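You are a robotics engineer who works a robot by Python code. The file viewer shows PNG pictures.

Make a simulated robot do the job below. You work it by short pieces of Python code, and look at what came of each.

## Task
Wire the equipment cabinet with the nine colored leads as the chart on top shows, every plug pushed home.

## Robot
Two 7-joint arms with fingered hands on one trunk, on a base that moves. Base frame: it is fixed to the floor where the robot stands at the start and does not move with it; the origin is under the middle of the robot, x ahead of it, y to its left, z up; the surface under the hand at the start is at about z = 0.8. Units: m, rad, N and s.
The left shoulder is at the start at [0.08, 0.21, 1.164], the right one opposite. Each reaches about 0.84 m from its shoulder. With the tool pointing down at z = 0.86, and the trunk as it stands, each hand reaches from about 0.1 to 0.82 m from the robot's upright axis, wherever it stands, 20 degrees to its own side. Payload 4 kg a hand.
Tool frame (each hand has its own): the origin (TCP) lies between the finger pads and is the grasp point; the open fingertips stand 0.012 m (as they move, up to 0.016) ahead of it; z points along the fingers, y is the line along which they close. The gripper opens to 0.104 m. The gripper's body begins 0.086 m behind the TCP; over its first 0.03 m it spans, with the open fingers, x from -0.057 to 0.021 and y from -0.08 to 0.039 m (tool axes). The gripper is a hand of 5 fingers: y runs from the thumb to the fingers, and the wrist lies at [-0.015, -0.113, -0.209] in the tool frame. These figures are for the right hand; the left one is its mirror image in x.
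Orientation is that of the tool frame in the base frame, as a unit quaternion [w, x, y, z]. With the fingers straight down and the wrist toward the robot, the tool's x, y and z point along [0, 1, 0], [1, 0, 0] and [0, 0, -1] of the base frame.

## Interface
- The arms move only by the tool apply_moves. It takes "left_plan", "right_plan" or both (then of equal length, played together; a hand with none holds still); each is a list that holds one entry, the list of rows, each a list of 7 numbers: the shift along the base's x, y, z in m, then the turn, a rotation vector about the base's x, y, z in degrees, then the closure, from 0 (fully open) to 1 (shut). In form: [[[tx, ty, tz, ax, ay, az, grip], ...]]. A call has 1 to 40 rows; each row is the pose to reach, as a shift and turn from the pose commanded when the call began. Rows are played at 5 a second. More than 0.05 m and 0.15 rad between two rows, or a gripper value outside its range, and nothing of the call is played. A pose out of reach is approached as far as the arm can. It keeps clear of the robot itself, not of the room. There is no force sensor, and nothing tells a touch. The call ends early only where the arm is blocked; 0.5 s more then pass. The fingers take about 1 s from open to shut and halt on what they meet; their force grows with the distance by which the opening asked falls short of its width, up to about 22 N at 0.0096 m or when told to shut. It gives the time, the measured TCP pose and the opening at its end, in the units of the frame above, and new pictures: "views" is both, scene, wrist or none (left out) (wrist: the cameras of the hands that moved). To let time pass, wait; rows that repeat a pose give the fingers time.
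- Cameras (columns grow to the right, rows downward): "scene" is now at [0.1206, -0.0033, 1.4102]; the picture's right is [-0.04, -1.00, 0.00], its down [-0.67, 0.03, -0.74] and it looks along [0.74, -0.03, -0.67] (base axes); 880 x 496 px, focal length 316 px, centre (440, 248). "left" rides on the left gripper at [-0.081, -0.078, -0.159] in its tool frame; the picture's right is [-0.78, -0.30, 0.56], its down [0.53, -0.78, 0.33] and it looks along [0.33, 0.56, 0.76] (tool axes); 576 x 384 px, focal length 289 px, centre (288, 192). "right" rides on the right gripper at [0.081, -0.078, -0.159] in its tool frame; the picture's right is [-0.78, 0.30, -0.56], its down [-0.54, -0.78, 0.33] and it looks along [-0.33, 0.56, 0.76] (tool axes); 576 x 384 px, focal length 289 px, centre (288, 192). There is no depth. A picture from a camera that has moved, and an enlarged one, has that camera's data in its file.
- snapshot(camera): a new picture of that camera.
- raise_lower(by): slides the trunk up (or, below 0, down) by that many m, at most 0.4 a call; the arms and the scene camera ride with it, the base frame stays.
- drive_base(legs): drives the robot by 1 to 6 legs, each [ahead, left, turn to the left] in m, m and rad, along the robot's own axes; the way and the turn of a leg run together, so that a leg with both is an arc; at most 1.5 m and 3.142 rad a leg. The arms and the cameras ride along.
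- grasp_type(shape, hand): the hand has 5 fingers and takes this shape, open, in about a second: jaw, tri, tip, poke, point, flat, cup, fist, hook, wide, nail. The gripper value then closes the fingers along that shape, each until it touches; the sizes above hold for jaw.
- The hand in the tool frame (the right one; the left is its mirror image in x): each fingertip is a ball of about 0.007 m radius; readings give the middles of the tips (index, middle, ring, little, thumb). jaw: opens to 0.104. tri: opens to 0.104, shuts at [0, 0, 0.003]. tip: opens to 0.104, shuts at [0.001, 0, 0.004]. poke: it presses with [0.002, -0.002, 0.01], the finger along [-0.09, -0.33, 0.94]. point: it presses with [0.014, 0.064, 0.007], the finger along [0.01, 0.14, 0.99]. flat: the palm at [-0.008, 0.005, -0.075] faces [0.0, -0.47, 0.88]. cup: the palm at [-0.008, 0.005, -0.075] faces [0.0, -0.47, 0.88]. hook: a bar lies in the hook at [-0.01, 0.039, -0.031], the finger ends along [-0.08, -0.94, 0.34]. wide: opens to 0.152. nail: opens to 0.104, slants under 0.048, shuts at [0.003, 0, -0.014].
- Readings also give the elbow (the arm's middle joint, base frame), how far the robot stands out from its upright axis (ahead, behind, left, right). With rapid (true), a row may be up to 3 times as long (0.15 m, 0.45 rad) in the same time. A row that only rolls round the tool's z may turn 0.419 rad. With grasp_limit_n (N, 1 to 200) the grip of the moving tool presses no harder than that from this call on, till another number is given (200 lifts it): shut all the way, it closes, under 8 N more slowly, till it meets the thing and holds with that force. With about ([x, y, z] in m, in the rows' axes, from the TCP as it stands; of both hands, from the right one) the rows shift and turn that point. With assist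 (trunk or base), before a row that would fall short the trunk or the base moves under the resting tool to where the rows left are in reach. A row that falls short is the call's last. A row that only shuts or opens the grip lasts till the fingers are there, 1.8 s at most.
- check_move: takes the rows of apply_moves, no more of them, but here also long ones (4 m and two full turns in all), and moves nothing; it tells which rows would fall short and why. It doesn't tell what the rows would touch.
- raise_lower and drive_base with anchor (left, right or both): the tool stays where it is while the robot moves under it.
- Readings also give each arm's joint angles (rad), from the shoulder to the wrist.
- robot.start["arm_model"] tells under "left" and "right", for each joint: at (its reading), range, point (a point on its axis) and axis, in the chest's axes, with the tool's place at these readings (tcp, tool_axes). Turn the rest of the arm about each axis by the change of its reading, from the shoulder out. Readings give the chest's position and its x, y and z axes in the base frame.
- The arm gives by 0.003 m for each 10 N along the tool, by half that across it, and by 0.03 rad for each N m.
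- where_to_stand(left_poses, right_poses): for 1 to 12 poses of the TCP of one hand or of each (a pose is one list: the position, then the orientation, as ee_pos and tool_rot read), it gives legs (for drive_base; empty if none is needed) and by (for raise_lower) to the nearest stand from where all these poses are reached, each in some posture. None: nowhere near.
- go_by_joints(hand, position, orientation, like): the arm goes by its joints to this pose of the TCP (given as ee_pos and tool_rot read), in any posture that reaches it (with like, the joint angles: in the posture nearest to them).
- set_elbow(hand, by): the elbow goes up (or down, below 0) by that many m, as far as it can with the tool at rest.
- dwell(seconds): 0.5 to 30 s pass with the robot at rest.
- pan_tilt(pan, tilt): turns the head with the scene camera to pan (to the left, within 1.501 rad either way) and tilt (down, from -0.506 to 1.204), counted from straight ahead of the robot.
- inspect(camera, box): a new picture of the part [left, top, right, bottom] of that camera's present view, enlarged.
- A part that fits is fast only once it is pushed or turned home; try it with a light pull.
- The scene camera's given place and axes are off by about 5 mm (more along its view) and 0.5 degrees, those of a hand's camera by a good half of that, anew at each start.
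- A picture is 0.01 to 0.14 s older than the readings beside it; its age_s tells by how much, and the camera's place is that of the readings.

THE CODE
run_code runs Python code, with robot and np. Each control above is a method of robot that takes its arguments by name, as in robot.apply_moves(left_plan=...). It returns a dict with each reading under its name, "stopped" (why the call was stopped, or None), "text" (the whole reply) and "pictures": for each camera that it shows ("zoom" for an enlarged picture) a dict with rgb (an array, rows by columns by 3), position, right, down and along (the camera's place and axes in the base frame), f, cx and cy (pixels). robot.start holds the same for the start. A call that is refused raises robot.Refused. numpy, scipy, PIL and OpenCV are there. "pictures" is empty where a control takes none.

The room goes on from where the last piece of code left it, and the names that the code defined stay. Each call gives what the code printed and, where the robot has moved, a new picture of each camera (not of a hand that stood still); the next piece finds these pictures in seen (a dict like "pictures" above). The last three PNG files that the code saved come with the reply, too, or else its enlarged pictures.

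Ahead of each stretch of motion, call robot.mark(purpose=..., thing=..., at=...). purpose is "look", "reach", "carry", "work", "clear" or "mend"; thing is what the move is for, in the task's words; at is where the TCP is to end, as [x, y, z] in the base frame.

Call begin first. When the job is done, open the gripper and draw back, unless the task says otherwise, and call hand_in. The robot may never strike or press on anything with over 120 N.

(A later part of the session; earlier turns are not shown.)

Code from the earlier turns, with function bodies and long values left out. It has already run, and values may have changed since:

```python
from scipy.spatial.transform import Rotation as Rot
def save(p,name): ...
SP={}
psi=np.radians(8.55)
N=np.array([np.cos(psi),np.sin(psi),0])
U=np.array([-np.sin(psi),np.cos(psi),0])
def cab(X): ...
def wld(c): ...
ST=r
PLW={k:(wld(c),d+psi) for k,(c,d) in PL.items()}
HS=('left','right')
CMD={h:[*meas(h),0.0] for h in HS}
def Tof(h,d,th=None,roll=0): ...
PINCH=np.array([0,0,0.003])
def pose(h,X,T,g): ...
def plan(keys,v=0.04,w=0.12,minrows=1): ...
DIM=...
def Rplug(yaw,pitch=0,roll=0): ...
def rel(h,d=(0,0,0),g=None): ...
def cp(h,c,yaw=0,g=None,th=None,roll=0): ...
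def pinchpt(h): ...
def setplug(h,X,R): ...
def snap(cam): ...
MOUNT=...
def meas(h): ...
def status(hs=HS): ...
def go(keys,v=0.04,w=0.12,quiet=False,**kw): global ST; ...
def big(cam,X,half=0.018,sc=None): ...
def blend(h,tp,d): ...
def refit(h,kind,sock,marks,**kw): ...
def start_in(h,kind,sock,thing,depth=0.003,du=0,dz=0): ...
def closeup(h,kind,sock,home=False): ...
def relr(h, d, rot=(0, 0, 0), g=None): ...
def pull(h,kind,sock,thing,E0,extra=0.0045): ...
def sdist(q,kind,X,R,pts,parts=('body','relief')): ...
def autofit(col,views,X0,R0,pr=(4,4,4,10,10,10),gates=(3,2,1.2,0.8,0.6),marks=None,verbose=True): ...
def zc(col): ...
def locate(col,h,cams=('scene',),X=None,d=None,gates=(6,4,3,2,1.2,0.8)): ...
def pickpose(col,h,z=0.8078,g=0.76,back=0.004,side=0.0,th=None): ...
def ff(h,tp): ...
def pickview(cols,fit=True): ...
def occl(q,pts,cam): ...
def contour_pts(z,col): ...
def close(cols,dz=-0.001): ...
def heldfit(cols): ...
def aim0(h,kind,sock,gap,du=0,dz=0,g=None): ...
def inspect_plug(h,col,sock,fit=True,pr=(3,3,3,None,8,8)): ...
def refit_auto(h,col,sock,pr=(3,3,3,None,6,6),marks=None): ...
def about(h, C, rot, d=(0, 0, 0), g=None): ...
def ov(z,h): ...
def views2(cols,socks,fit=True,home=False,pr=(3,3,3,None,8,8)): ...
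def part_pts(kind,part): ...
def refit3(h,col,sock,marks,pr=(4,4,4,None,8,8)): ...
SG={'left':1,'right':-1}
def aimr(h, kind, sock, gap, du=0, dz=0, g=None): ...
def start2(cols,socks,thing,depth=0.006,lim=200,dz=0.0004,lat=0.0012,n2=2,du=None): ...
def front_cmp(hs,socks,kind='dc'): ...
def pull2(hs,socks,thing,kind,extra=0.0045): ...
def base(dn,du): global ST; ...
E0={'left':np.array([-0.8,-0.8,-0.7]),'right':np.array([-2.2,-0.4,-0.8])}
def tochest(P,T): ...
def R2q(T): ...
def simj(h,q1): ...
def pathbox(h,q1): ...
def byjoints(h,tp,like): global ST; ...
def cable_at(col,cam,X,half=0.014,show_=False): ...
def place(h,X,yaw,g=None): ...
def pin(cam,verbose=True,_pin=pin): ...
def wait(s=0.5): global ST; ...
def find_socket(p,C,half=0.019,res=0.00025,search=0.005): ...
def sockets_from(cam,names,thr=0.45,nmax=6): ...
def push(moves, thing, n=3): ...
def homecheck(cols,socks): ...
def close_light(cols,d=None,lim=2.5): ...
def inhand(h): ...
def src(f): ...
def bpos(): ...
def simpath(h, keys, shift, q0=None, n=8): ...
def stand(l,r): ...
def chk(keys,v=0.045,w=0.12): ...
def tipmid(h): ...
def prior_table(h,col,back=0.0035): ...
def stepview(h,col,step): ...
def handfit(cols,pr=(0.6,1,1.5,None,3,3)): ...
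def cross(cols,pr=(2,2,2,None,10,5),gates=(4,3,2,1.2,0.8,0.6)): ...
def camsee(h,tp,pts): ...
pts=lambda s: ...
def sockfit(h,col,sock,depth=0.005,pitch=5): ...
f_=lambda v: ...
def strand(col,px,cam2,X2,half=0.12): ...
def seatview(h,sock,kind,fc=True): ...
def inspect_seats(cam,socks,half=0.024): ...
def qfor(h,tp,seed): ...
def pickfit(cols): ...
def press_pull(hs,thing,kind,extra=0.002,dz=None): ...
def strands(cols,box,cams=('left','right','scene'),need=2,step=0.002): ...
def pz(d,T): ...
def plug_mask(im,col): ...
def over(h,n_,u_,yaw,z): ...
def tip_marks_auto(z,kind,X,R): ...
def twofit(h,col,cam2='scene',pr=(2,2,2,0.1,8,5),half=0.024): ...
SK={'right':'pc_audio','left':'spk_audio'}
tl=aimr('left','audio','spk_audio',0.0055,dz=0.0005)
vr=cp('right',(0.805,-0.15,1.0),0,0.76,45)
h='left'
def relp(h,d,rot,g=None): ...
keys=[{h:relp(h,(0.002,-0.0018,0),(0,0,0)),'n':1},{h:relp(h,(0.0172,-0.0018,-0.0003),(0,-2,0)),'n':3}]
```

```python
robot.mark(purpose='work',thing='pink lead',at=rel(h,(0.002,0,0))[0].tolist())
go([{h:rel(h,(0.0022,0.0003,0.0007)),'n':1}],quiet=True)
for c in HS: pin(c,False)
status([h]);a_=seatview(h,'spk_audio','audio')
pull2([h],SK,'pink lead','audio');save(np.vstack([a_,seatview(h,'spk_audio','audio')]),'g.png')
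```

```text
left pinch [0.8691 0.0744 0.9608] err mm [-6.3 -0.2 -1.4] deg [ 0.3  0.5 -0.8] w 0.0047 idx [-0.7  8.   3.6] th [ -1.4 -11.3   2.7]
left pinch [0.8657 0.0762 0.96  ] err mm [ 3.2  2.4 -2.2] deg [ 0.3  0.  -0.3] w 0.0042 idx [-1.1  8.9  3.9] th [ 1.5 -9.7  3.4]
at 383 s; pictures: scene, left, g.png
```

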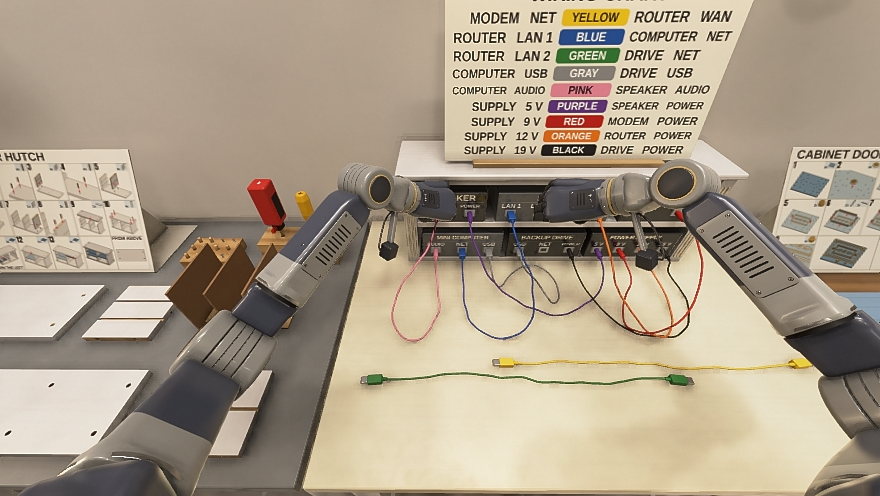

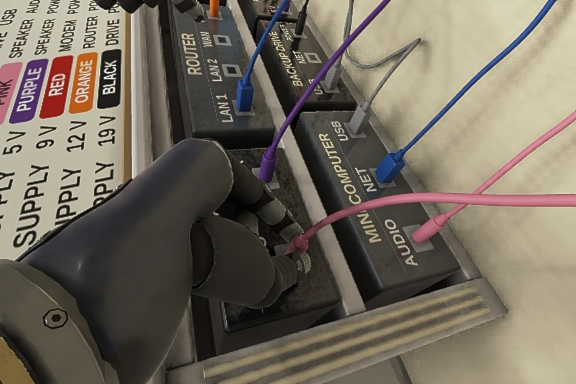

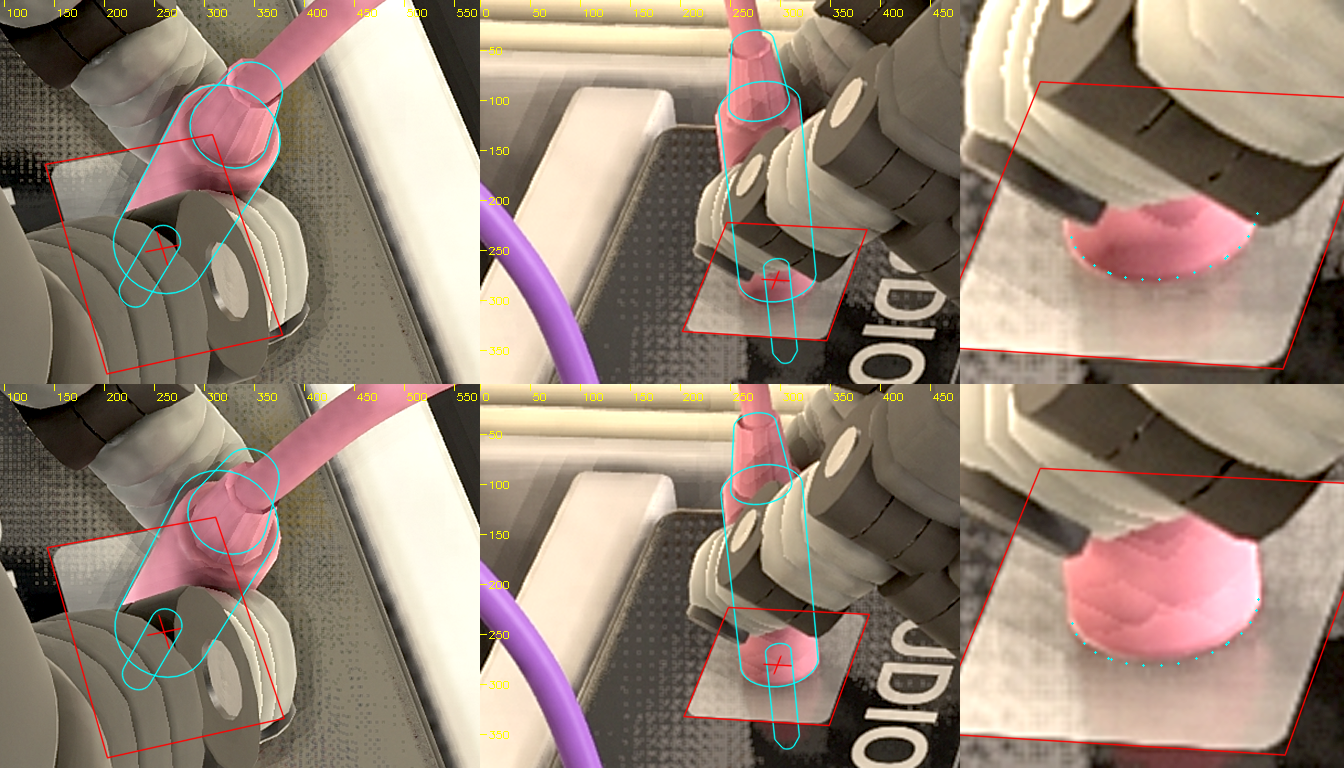

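```python
h='left'
robot.mark(purpose='clear',thing='pink lead',at=rel(h,(-0.02,0,0.035))[0].tolist())
go([{h:rel(h,(0.003,-0.0018,0)),'n':1},{h:rel(h,(0.003,-0.0018,0),0.74),'n':1},{h:rel(h,(-0.02,0,0.035),0.74),'n':2}],quiet=True)
for c in HS: pin(c,False)
a_=np.hstack([inspect_seats('left',['spk_audio']),inspect_seats('right',['spk_audio']),front_cmp([h],SK,'audio')])
pin('scene');b_=[locate('green',h_,gates=(10,6,4,3,2,1.2,0.8)) for h_ in HS]
save(a_,'a.png');save(np.hstack(b_),'g.png')
robot.mark(purpose='reach',thing='green lead',at=pickpose('green','left')[0].tolist())
b=bpos();base(0.085-b[0],-0.085-b[1])
E0['left']=np.array([0.8,0.5,-1.5]);E0['right']=np.array([7,-5,-0.3])
hl=ff('left',blend('left',pickpose('green','left',g=0.75),(0,0,0.03)));hr=ff('right',blend('right',pickpose('green','right',g=0.75),(0,0,0.03)))
status();print([ST[h_+'_joint angles'] for h_ in HS])
keys=[{'left':cp('left',(0.645,0.07,0.93),42,0.75,46),'right':cp('right',(0.63,-0.34,0.93),-42,0.75,48)},{'left':hl,'right':hr}]
print(chk(keys));print([simpath(h_,[k[h_] for k in keys],(0,0)) for h_ in HS])
```

```text
pin scene179 5 [-0.   0.   0.2  0.1 -0.   0.3] rms 0.12
green left [0.5666 0.1906 0.806 ] yaw 93.6 [243]
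green right [ 0.5679 -0.3814  0.806 ] yaw -96.2 [251]
base [ 0.0872 -0.0815  0.    ] 0.91
left pinch [ 0.7556 -0.0641  0.9969] err mm [ 0.6  1.  -1.2] deg [ 0.3 -0.  -0.3] w 0.0272 idx [-1.  21.1  3.7] th [  0.3 -22.2   2.3]
right pinch [ 0.7259 -0.2947  1.0001] err mm [ 8.4 -4.9  1. ] deg [0.2 0.4 0. ] w 0.0236 idx [-0.2 20.   3.7] th [  0.  -20.    3.2]
[[0.25, 1.143, -0.855, 1.258, 0.993, -1.105, -1.117], [0.949, 1.295, -1.215, 1.417, 1.658, -0.986, -1.529]]
OK
[(array([ 0.53,  0.37, -1.09,  1.73, -0.69, -1.65,  0.15]), np.float64(0.0), np.float64(0.35)), (array([ 0.82,  0.54, -1.44,  1.76, -0.51, -1.76,  0.31]), np.float64(0.0), np.float64(0.24))]
at 387 s; pictures: scene, right, left, a.png, g.png
```

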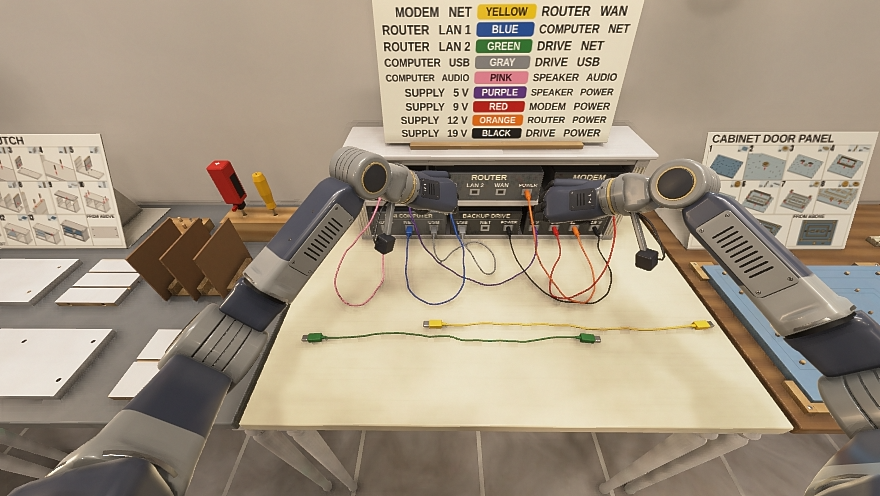

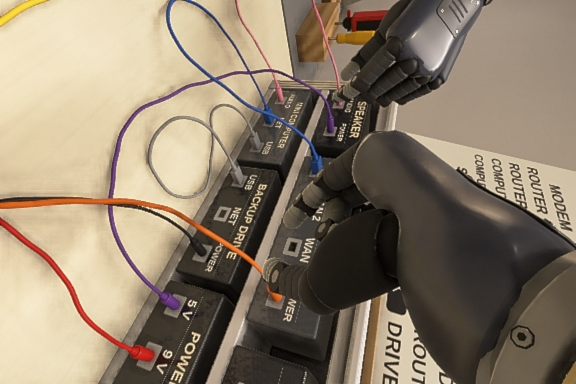

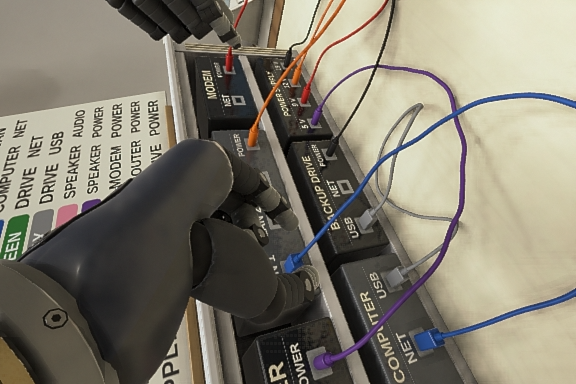

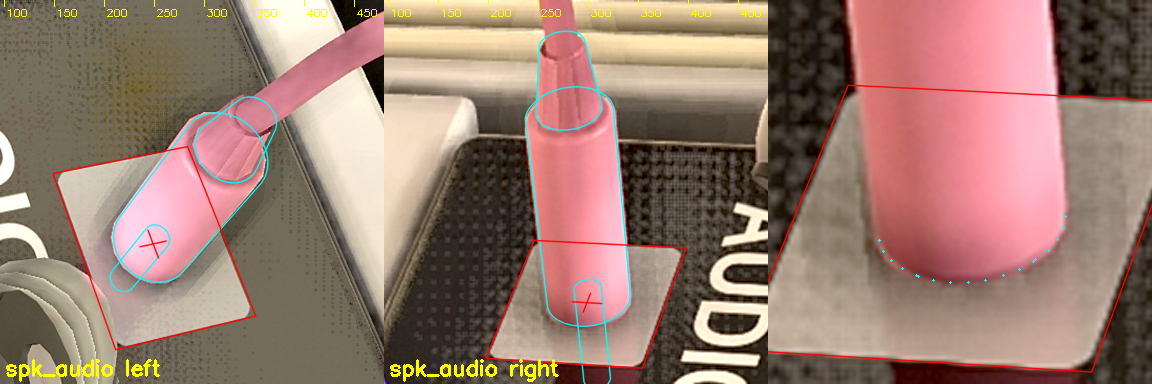

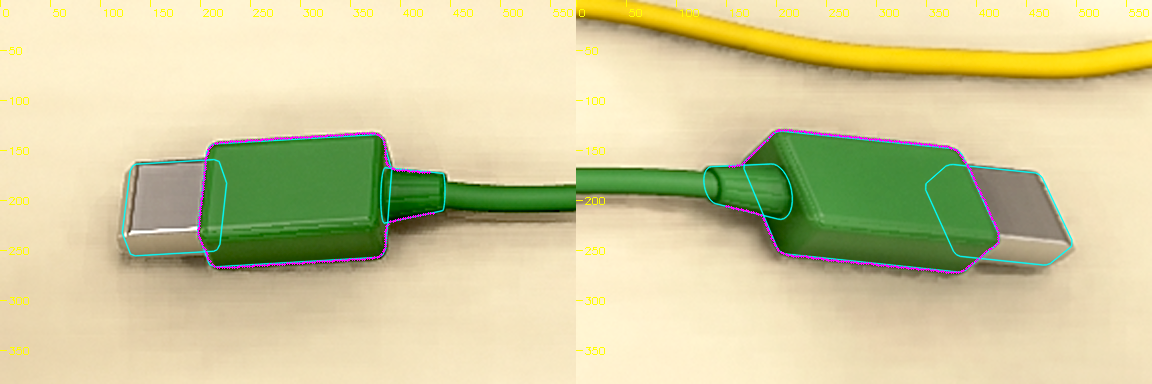

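```python
go(keys,v=0.045,quiet=True,grasp_limit_n=200);print([ST[h_+'_joint angles'] for h_ in HS])
for c in HS: pin(c)
pin('scene');status()
a=[locate('green',h_,(h_,)) for h_ in HS];save(np.hstack(a),'g.png')
cable_at('yellow','right',wld([0.595,-0.378,0]),half=0.01)
```

```text
[[0.539, 0.37, -1.103, 1.728, -0.682, -1.656, 0.152], [0.829, 0.606, -1.466, 1.756, -0.44, -1.77, 0.347]]
pin left181 no sockets
pin right181 4 [-0.7  0.1  0.5 -0.7 -1.  -1.5] rms 0.27
pin scene181 5 [ 0.1  0.   0.  -0.   0.2  0.3] rms 0.09
left pinch [0.5665 0.1877 0.8384] err mm [ 0.5  1.6 -0.9] deg [ 0.1  0.3 -0.3] w 0.0272 idx [-1.  21.1  3.7] th [  0.3 -22.2   2.3]
right pinch [ 0.5689 -0.3777  0.839 ] err mm [ 7.5 -5.3  0.9] deg [ 0.2 -0.3 -0. ] w 0.0236 idx [-0.2 20.   3.7] th [  0.  -20.    3.2]
green left [0.5669 0.1928 0.8066] yaw 95.3 [162]
green right [ 0.5671 -0.3786  0.8061] yaw -95.9 [162]
yellow right cord at [ 0.5945 -0.3779  0.802 ] yaw 75.9
at 391 s; pictures: scene, right, left, g.png
```

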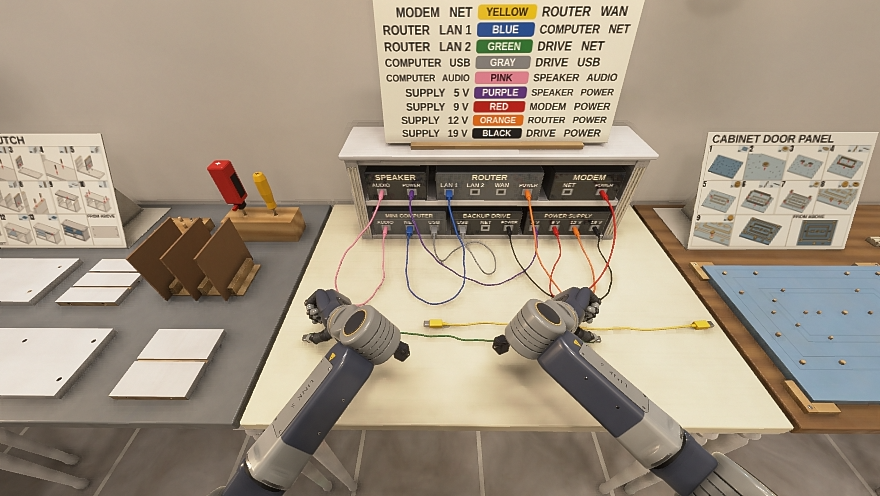

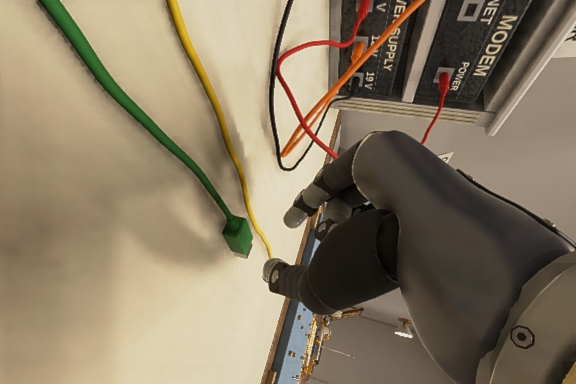

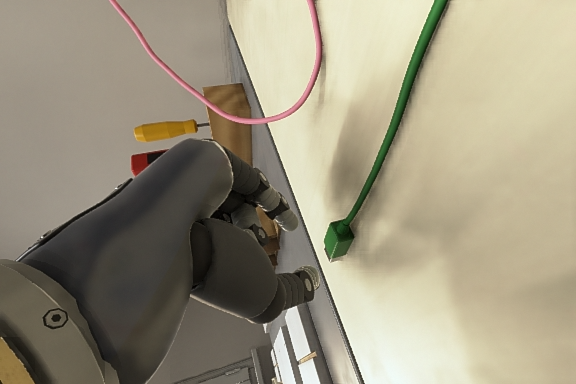

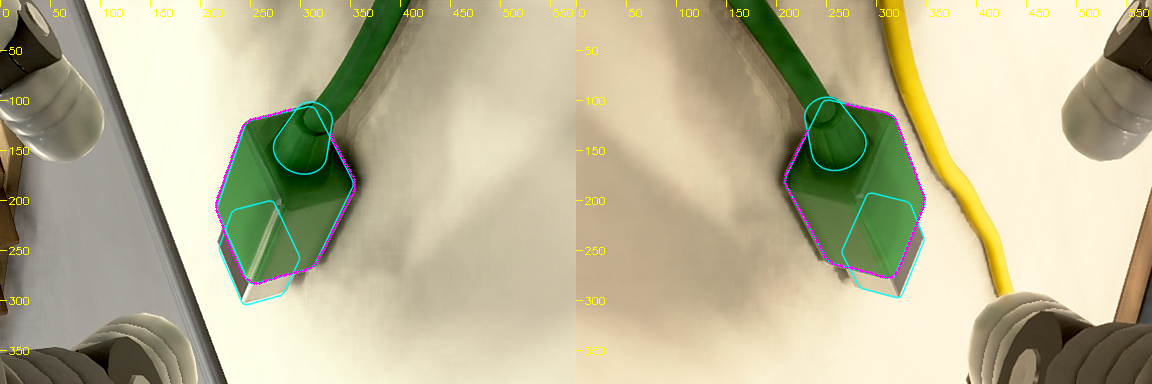

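```python
E0['left']=np.array([0.5,1.4,-0.8]);E0['right']=np.array([7.2,-5.2,0.5])
PLW['green','left']=(PLW['green','left'][0]-0.001*U,psi+np.radians(94.3))
pl=ff('left',pickpose('green','left',z=0.8082,g=0.77,back=0.0055,side=0.0005));pr=ff('right',pickpose('green','right',z=0.8082,g=0.775,back=0.0045,side=0.0))
robot.mark(purpose='reach',thing='green lead',at=pl[0].tolist())
go([{'left':blend('left',pl,(0,0,0.011)),'right':blend('right',pr,(0,0,0.011)),'n':2},{'left':pl,'right':pr,'n':2}],quiet=True)
pin('right');status();CO={'left':'green','right':'green'};pickfit(CO)
```

```text
pin right182 3 [ 0.1  0.5  0.1 -0.8  0.3  0. ] rms 0.23
left pinch [0.5679 0.1849 0.8082] err mm [ 0.6 -0.  -0.8] deg [ 0.2  0.2 -0.4] w 0.0242 idx [-0.1 18.3  3.8] th [ -0.3 -20.3   3.1]
right pinch [ 0.5678 -0.3729  0.8087] err mm [ 7.5 -4.   1. ] deg [ 0.2 -0.3 -0.3] w 0.0229 idx [ 0.  19.   3.4] th [  0.  -20.    3.2]
green fit [-4.5  0.1  0.4 -0.1 -0.2 -0.5] n [106] sd [1.1 0.6 0.3 0.3 0.3 1.2]
left plug-pinch [ 2.5  0.6 -1.2] [93.8  0.2 -0.1]
green fit [-0.7  0.3  0.2 -0.  -0.  -0. ] n [104] sd [1.1 0.6 0.3 0.3 0.3 1.2]
right plug-pinch [ 5.   0.2 -2.4] [-95.9   0.   -0. ]
at 393 s; pictures: scene, right, left, g.png
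```

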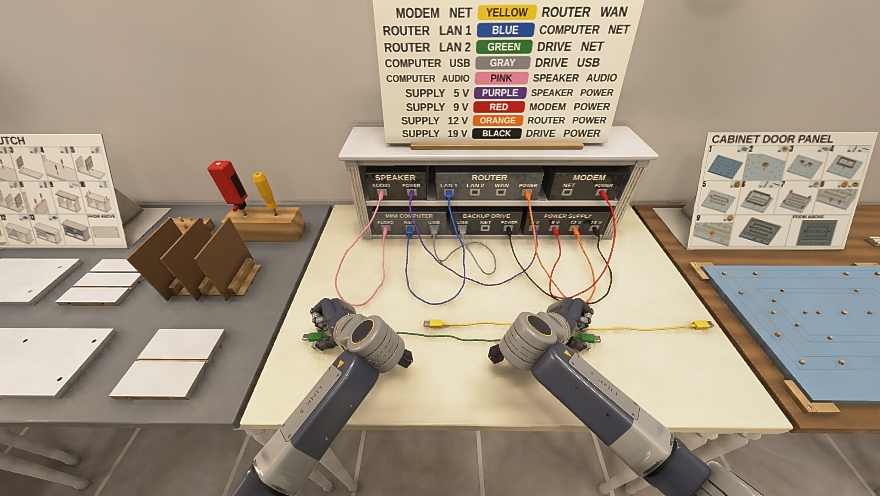

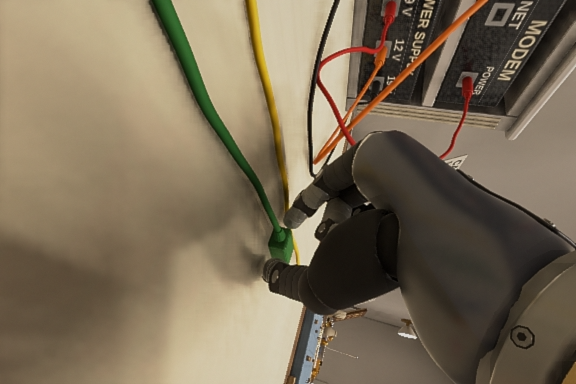

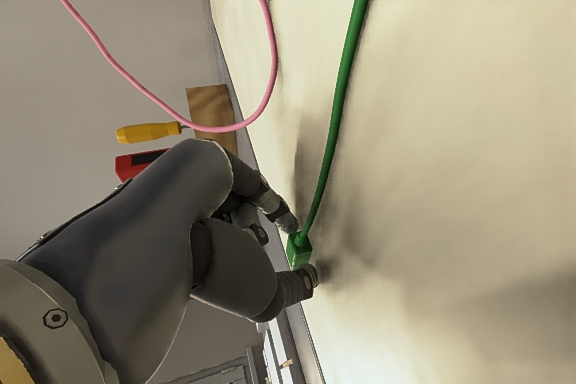

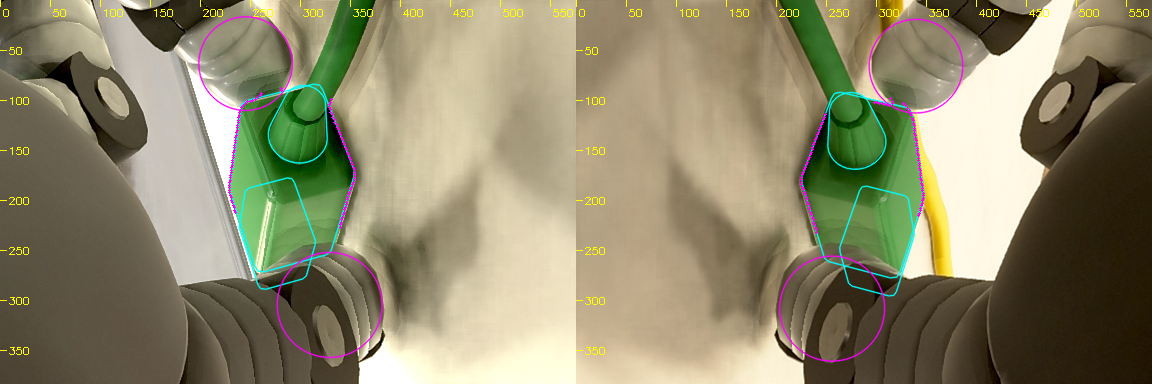

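```python
d={'left':(0.0,-0.001,0),'right':(0.0005,0.0,-0.0003)}
robot.mark(purpose='reach',thing='green lead',at=CMD['left'][0].tolist())
go([{h_:rel(h_,d[h_],0.79) for h_ in HS},{h_:rel(h_,d[h_],1.0) for h_ in HS}],grasp_limit_n=200,quiet=True)
status();heldfit(CO)
keys=[{'left':rel('left',(0.0,-0.01,0.028)),'right':rel('right',(0.0,0.01,0.028)),'n':2},
{'left':cp('left',(0.572,0.135,0.905),48,None,49),'right':cp('right',(0.572,-0.26,0.89),-48,None,50)},
{'left':cp('left',(0.59,0.09,0.96),0,None,48),'right':cp('right',(0.585,-0.118,0.90),0,None,50)}]
print(chk(keys))
for h_ in HS: print(simpath(h_,[k[h_] for k in keys],(0,0)))
```

```text
left pinch [0.5697 0.186  0.8077] err mm [ 2.4  2.  -1.4] deg [ 0.3 -0.  -0.5] w 0.0161 idx [-1.1 13.3  3.1] th [ -0.7 -11.9   2.4]
right pinch [ 0.5697 -0.3725  0.8102] err mm [ 8.8 -3.6  2.9] deg [ 0.2 -0.2 -0.2] w 0.011 idx [0.3 9.7 3.9] th [ -0.3 -14.5   2.2]
green fit [-0.7 -0.7  0.4 -1.1  6.9  1.2] n [64] sd [0.9 0.6 0.4 1.1 1.5 1.9]
left in hand [ 3.3 -0.7 -2.6]
green fit [ 0.1 -2.1  1.3 -0.7  0.   0.8] n [93] sd [0.9 0.6 0.3 1.2 1.2 1.8]
right in hand [ 4.1 -2.1 -1.7]
OK
(array([ 1.04,  0.66, -1.01,  1.99,  1.12, -1.3 , -1.44]), np.float64(0.0), np.float64(0.58))
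(array([ 0.89,  1.18, -1.8 ,  2.  ,  0.52, -0.63, -0.38]), np.float64(0.0), np.float64(0.57))
at 394 s; pictures: scene, right, left, g.png
```

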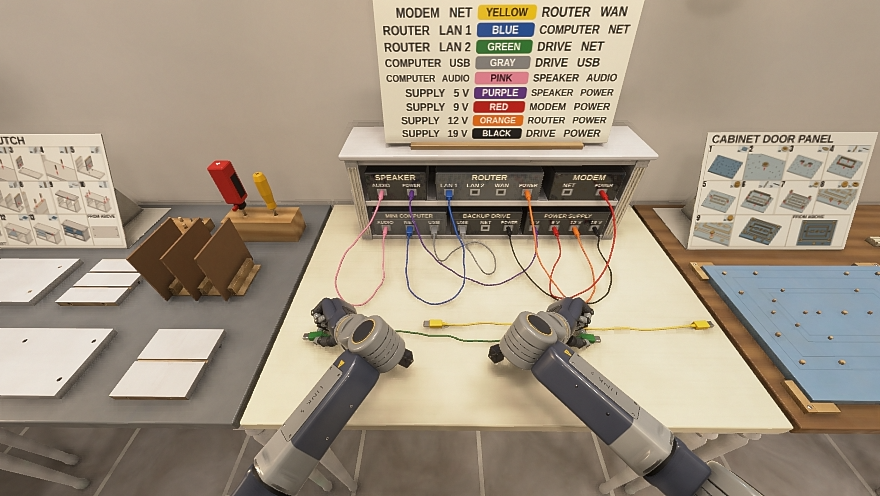

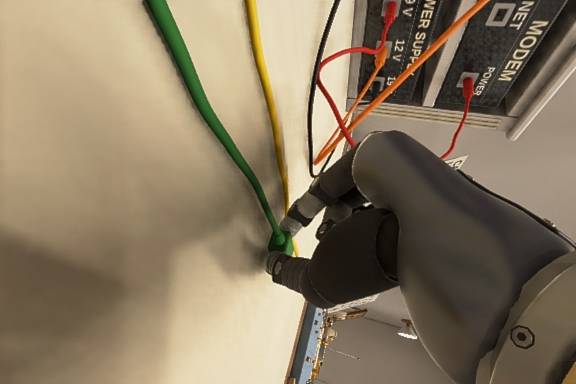

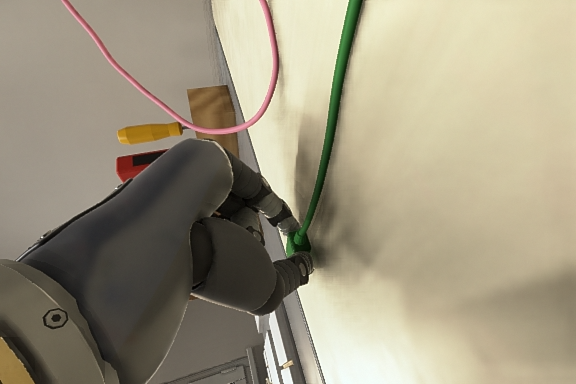

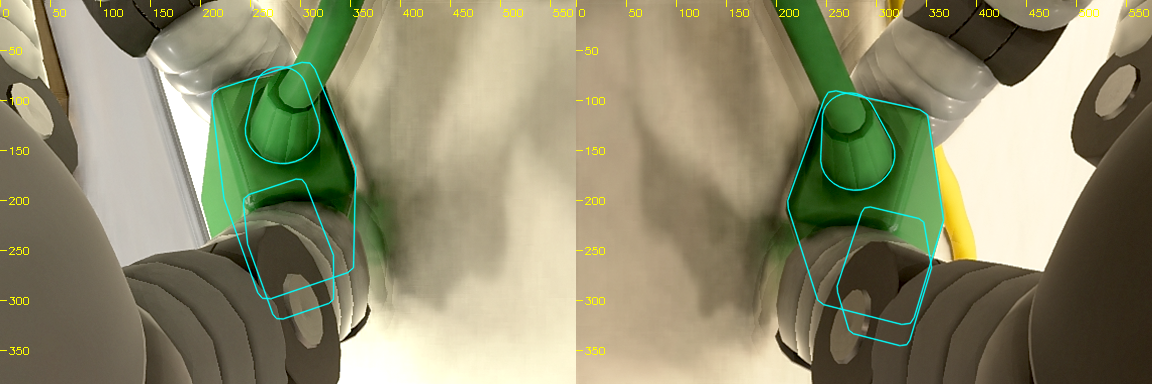

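```python
R=Rplug(PLW['green','left'][1]);setplug('left',pinchpt('left')+R@np.array([0.004,-0.0007,-0.0017]),R)
robot.mark(purpose='carry',thing='green lead',at=SP['dr_net'].tolist())
go(keys,v=0.045,w=0.135,quiet=True);print([ST[h_+'_joint angles'] for h_ in HS])
b=bpos();base(0.172-b[0],-0.18-b[1])
for c in HS: pin(c)
status();cross(CO)
```

```text
[[1.086, 0.693, -1.072, 1.998, 1.138, -1.265, -1.426], [0.906, 1.15, -1.752, 1.983, 0.604, -0.644, -0.489]]
base [ 0.1725 -0.1802  0.    ] 0.85
pin left185 6 [ 0.1 -0.1  1.2  0.3 -0.6 -0.9] rms 0.18
pin right185 5 [-1.2  0.6  0.  -0.8 -1.5  0.8] rms 0.13
left pinch [ 0.6764 -0.008   0.9586] err mm [ 1.7 -0.7 -1.5] deg [ 0.3  0.  -0.1] w 0.017 idx [-1.1 13.3  3.1] th [  0.3 -13.    2. ]
right pinch [ 0.6803 -0.2213  0.9021] err mm [11.2 -7.3  2.5] deg [0.2 0.5 0. ] w 0.007 idx [ 1.5 11.7  5.4] th [  2.8 -13.2   2.6]
green fit [ 1.7 -0.6 -0.5 -1.1 -1.7 -3.5] n [93, 152] sd [0.2 0.2 0.1 0.8 0.4 1.7]
[-3.6 -0.6 -0.8]
left behind centre 5.7  above pinch line -2.3  toward index 1.0  rel tilt 48.4
green fit [ 3.2  2.8  0.6 -5.6 -2.4  2.7] n [64, 99] sd [0.2 0.2 0.1 0.9 0.5 1.5]
[ 3.8  1.9 -6.4]
right behind centre 7.3  above pinch line -1.4  toward index 0.3  rel tilt 47.5
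at 401 s; pictures: scene, right, left, g.png
```

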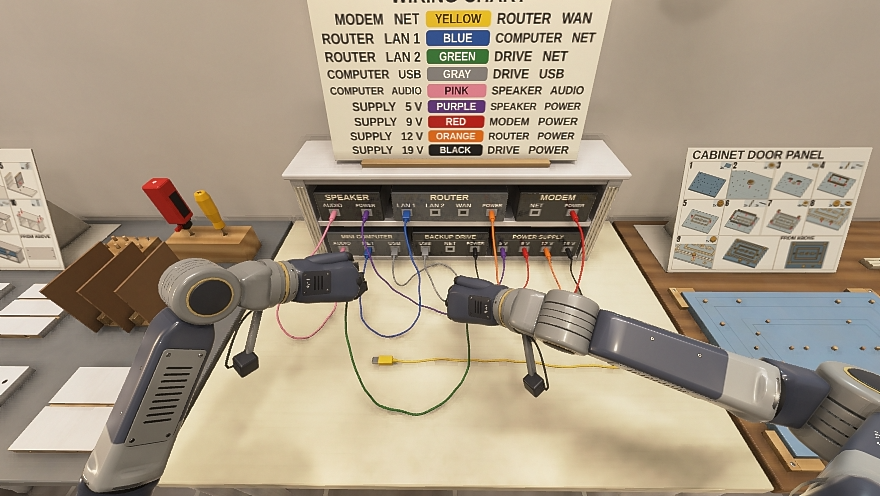

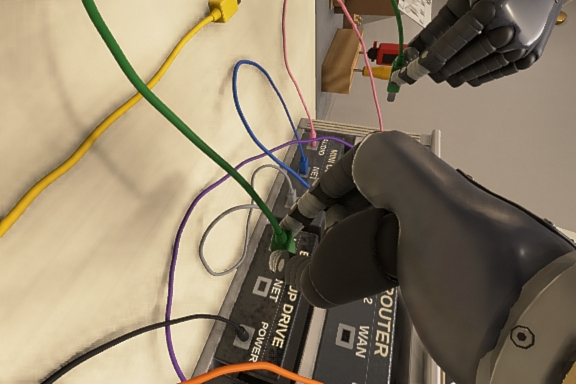

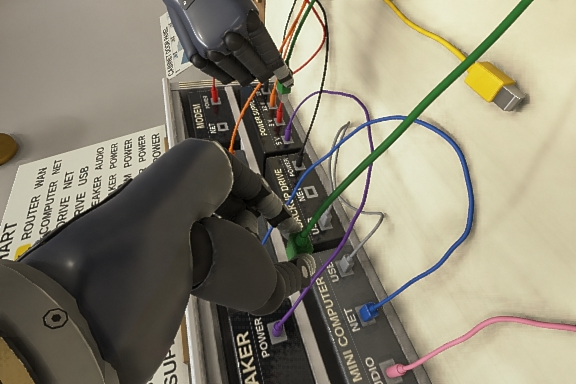

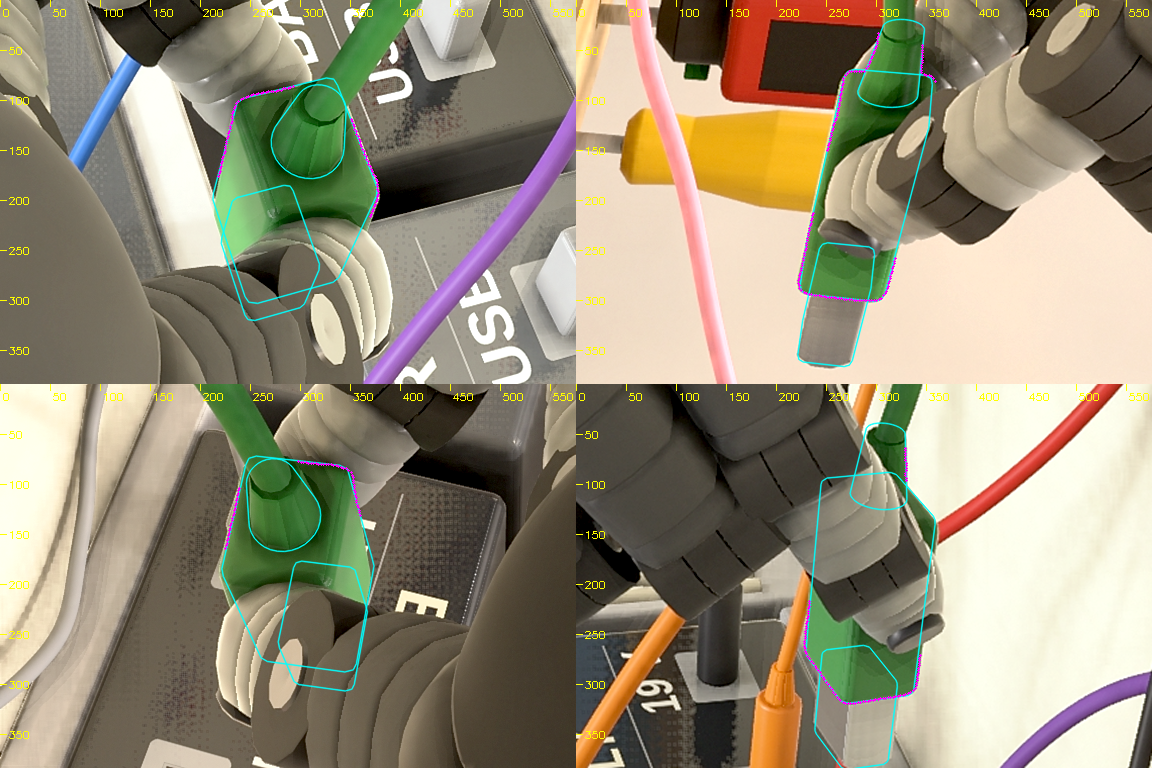

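```python
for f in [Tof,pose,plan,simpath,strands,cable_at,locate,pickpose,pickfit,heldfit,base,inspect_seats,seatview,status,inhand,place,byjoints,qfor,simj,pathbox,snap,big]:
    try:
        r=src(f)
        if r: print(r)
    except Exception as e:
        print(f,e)
print(DIM['net'],HS,SG,E0)
status(HS)
p=robot.snapshot(camera='scene')['pictures']['scene']
import cv2
save(cv2.resize(p['rgb'],None,fx=2,fy=2,interpolation=cv2.INTER_CUBIC),'g.png')
```

```text
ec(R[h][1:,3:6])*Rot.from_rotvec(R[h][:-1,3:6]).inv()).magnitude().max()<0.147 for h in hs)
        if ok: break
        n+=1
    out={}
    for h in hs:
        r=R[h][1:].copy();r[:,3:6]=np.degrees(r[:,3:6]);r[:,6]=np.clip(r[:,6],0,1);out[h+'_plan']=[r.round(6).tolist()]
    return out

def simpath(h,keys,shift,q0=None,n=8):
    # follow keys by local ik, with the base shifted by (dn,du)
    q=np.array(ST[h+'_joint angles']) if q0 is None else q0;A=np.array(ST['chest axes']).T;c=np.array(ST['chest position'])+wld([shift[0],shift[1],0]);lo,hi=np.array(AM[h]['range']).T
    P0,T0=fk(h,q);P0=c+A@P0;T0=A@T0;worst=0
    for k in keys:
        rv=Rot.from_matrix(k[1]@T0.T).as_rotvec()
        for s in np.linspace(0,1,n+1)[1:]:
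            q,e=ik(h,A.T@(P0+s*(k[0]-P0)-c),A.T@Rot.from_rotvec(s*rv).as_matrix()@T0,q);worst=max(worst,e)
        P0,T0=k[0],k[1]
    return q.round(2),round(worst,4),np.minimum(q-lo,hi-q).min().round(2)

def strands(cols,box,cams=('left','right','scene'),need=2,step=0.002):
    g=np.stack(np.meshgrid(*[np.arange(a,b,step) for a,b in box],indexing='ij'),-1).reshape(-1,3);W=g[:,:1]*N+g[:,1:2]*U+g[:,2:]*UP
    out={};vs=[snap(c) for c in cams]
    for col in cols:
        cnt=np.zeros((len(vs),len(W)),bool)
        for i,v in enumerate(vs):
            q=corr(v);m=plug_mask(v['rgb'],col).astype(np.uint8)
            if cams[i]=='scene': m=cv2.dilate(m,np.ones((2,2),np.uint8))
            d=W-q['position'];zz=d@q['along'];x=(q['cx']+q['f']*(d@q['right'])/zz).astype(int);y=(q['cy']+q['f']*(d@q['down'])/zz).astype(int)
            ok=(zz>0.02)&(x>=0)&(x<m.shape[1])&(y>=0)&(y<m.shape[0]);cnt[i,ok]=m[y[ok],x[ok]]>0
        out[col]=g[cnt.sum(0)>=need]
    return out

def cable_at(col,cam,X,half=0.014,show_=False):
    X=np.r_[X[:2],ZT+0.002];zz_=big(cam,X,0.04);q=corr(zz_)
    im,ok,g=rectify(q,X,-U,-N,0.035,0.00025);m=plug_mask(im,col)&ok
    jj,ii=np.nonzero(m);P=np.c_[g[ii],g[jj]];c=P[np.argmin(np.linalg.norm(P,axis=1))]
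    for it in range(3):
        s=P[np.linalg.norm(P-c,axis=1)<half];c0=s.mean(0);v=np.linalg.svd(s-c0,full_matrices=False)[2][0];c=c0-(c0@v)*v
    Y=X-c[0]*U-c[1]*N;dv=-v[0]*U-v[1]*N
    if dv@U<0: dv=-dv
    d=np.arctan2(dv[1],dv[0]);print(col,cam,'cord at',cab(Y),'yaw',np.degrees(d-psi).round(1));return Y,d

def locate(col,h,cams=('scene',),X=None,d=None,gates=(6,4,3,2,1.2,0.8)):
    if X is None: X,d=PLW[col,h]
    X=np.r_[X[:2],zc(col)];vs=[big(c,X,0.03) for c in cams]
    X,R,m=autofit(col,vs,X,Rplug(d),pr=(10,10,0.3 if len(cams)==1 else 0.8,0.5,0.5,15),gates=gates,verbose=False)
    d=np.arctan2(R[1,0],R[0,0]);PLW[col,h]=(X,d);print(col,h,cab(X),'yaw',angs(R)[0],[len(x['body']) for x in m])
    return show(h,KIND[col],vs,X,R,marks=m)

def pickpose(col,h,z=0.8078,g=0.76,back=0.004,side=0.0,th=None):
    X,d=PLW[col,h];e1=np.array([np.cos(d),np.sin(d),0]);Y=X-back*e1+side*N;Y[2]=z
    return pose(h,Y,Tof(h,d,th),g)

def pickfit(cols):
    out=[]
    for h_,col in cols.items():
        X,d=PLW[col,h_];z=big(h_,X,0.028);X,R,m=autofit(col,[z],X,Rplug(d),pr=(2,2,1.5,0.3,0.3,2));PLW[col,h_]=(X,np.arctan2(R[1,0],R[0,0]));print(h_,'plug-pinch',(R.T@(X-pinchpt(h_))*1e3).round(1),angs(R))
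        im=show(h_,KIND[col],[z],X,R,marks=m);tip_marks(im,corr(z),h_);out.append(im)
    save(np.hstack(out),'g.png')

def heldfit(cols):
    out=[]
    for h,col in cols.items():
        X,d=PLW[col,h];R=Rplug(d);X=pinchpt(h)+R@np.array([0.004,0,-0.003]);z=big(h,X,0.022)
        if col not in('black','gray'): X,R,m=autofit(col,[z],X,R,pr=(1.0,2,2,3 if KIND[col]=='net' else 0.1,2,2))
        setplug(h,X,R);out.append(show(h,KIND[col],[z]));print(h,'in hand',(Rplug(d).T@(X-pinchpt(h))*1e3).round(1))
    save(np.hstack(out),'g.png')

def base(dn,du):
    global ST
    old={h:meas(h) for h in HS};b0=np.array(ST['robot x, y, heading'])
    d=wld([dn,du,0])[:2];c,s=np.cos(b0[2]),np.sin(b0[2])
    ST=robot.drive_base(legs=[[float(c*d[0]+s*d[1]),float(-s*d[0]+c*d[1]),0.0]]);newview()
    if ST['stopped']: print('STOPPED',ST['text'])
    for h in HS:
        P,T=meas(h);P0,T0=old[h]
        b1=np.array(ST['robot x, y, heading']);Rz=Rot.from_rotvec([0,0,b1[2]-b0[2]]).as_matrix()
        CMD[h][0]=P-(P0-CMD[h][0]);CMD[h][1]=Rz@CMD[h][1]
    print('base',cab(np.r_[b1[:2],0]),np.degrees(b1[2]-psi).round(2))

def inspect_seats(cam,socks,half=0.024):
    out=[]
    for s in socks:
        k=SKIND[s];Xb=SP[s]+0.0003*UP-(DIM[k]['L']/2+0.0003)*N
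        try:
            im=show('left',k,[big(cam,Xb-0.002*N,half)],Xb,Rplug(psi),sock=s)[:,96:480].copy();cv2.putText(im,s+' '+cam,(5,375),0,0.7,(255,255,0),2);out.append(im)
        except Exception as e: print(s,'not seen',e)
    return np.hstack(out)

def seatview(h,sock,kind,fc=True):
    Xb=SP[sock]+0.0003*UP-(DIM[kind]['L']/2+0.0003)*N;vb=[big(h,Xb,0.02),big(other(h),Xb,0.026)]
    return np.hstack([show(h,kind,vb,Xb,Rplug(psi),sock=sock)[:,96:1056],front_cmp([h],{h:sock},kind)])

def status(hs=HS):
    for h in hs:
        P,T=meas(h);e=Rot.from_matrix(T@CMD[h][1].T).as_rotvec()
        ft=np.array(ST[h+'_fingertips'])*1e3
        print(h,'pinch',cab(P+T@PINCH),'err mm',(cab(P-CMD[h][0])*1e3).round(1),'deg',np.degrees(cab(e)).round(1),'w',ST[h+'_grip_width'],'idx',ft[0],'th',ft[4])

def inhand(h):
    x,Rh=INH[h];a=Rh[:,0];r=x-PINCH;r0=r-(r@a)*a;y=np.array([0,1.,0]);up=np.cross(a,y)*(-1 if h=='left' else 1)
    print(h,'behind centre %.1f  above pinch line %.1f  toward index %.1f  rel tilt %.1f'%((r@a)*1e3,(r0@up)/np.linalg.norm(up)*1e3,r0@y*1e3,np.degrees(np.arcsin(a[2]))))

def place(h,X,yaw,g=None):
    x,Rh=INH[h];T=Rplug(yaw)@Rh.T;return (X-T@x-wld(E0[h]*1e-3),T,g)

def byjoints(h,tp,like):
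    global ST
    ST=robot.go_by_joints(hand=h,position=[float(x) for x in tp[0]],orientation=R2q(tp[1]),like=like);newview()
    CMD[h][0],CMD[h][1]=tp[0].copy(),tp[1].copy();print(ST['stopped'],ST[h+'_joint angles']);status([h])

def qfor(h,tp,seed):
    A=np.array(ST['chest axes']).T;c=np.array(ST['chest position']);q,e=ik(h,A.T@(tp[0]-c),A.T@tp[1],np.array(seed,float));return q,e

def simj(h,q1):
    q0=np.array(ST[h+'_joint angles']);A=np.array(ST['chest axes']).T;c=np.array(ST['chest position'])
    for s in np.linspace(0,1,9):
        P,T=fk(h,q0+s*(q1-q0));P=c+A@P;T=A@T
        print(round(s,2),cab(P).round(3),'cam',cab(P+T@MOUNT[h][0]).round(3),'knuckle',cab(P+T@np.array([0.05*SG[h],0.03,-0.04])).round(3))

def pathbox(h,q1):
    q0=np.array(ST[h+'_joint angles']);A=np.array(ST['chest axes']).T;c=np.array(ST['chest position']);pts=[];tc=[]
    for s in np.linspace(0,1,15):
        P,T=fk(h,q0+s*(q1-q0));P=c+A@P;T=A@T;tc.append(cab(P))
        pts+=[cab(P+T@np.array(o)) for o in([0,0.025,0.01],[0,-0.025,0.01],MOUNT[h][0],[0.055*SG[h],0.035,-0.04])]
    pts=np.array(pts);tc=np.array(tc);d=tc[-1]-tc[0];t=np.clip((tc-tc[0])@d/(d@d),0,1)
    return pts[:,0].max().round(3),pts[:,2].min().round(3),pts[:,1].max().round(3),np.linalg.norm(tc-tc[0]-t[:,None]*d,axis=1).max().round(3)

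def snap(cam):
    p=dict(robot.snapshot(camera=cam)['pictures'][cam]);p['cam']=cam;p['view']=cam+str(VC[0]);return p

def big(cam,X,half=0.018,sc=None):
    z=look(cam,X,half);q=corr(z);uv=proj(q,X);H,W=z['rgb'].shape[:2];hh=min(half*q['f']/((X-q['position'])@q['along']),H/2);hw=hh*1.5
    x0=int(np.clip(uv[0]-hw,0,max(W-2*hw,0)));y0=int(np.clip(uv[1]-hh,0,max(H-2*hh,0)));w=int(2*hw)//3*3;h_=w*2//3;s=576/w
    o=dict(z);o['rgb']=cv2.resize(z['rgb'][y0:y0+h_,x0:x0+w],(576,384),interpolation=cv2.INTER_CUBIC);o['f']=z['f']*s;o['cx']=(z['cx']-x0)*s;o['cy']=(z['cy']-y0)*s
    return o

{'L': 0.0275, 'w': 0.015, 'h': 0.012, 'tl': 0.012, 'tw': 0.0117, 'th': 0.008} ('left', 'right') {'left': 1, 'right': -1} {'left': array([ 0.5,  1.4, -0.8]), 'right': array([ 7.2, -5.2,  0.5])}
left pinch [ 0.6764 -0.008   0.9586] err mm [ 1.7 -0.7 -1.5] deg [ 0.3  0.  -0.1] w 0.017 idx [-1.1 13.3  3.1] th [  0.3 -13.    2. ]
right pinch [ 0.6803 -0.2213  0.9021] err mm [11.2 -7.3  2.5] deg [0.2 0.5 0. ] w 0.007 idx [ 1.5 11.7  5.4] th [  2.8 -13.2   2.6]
at 401 s; pictures: g.png
```

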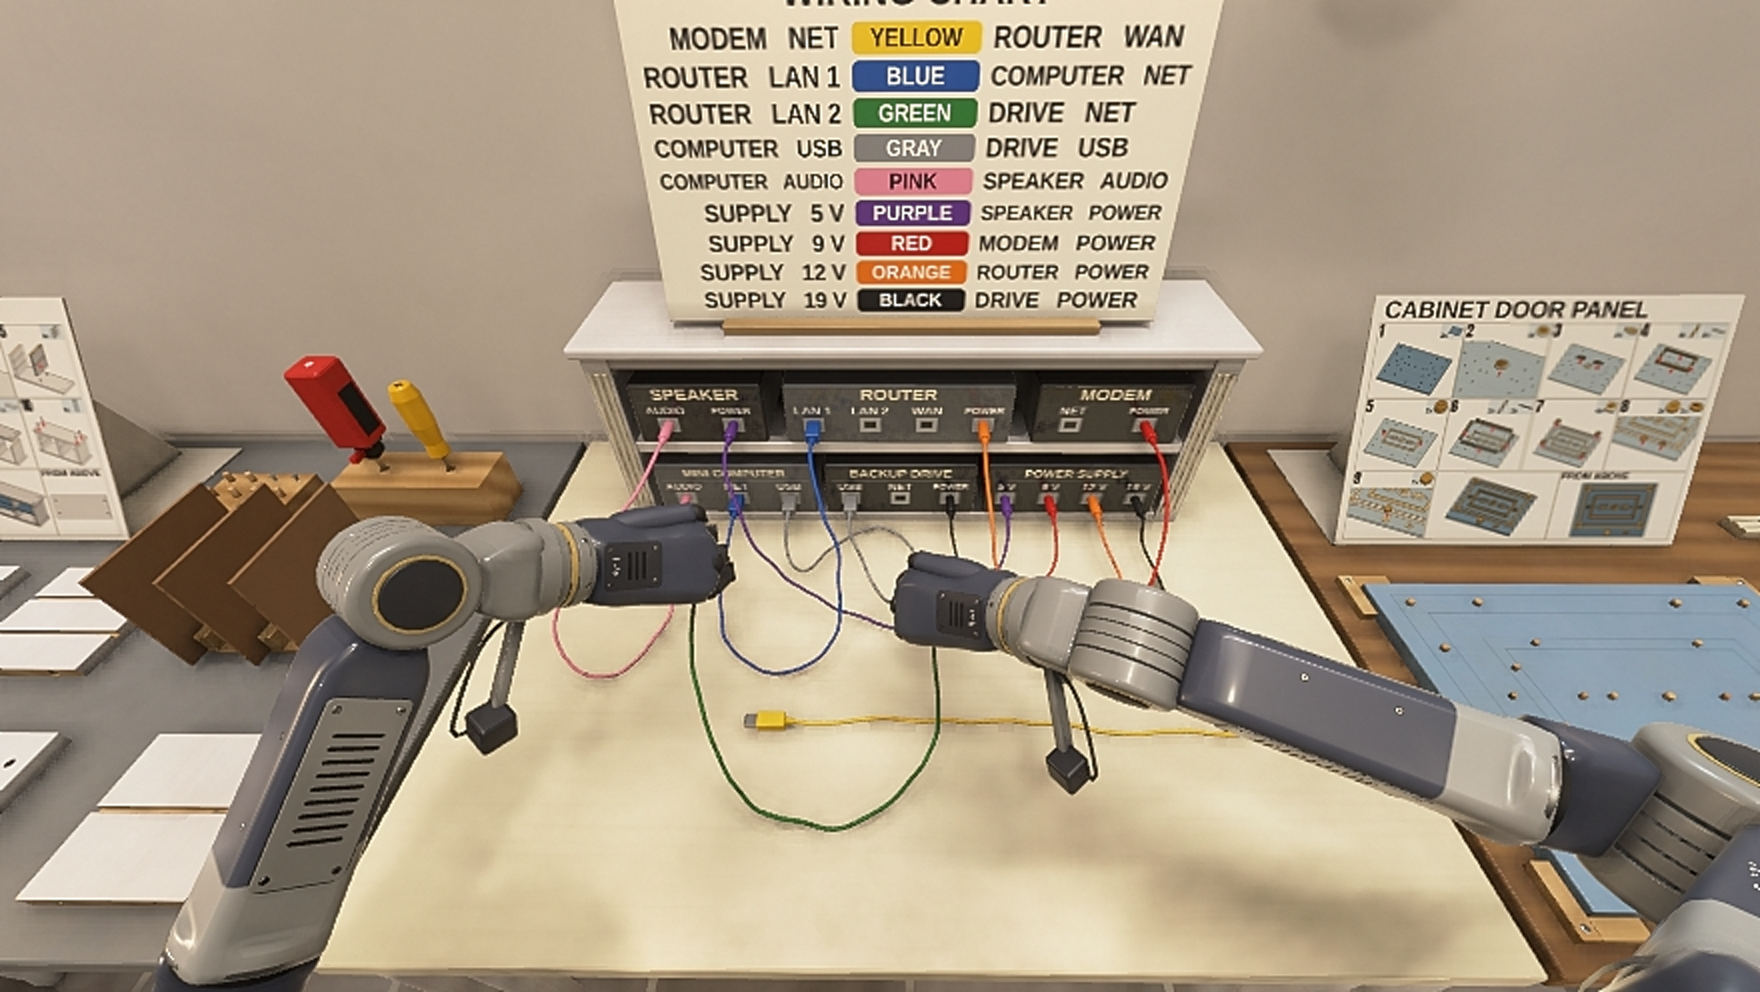

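```python
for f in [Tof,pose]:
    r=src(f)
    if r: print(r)
SK={'right':'dr_net','left':'lan2'}
for h in HS: E0[h]=cab(meas(h)[0]-CMD[h][0])*1e3
print(E0,PINCH,MOUNT)
tp=aim0('right','net','dr_net',-0.012)
P,T=tp[0]+wld(E0['right']*1e-3),tp[1]
print('axes',[cab(T[:,i]).round(2) for i in range(3)])
for nm,o in dict(tcp=[0,0,0],idx=[0.002,0.012,0.004],thumb=[0,-0.013,0.002],palm=[-0.008,0.005,-0.075],k1=[0.021,0.039,-0.086],k2=[-0.057,0.039,-0.086],k3=[0.021,-0.08,-0.086],k4=[-0.057,-0.08,-0.086],wrist=[-0.015,-0.113,-0.209],cam=[0.081,-0.078,-0.159]).items():
    print(nm,cab(P+T@np.array(o)).round(3))
print(ST['right_fingertips'],ST['left_fingertips'])
P,T=meas('left');print('left axes',[cab(T[:,i]).round(2) for i in range(3)])
im=np.hstack([snap('left')['rgb'],snap('right')['rgb']]);save(cv2.resize(im,None,fx=1.5,fy=1.5,interpolation=cv2.INTER_CUBIC),'g.png')
```

```text
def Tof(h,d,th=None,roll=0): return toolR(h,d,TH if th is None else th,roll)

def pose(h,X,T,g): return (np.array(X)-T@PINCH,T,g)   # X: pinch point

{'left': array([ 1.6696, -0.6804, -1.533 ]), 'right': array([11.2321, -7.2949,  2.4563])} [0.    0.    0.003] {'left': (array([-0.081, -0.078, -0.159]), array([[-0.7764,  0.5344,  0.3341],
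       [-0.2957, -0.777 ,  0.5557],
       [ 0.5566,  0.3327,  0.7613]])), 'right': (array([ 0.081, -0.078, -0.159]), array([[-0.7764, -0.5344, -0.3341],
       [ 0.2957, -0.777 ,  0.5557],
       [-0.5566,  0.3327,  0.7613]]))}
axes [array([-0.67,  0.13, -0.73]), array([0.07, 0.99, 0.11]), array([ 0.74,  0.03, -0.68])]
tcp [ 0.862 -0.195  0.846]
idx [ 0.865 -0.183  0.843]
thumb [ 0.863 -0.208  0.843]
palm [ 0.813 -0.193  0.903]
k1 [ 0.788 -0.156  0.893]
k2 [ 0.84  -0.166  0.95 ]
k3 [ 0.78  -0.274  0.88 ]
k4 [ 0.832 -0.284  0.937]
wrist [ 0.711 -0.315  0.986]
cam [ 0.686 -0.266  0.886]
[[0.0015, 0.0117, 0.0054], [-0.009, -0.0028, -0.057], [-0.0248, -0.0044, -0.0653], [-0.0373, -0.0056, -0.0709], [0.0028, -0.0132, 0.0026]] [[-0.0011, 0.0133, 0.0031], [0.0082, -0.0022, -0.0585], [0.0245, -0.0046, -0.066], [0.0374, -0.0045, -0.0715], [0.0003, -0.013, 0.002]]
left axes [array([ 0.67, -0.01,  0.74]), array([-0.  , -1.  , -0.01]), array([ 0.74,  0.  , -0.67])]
at 401 s; pictures: g.png
```

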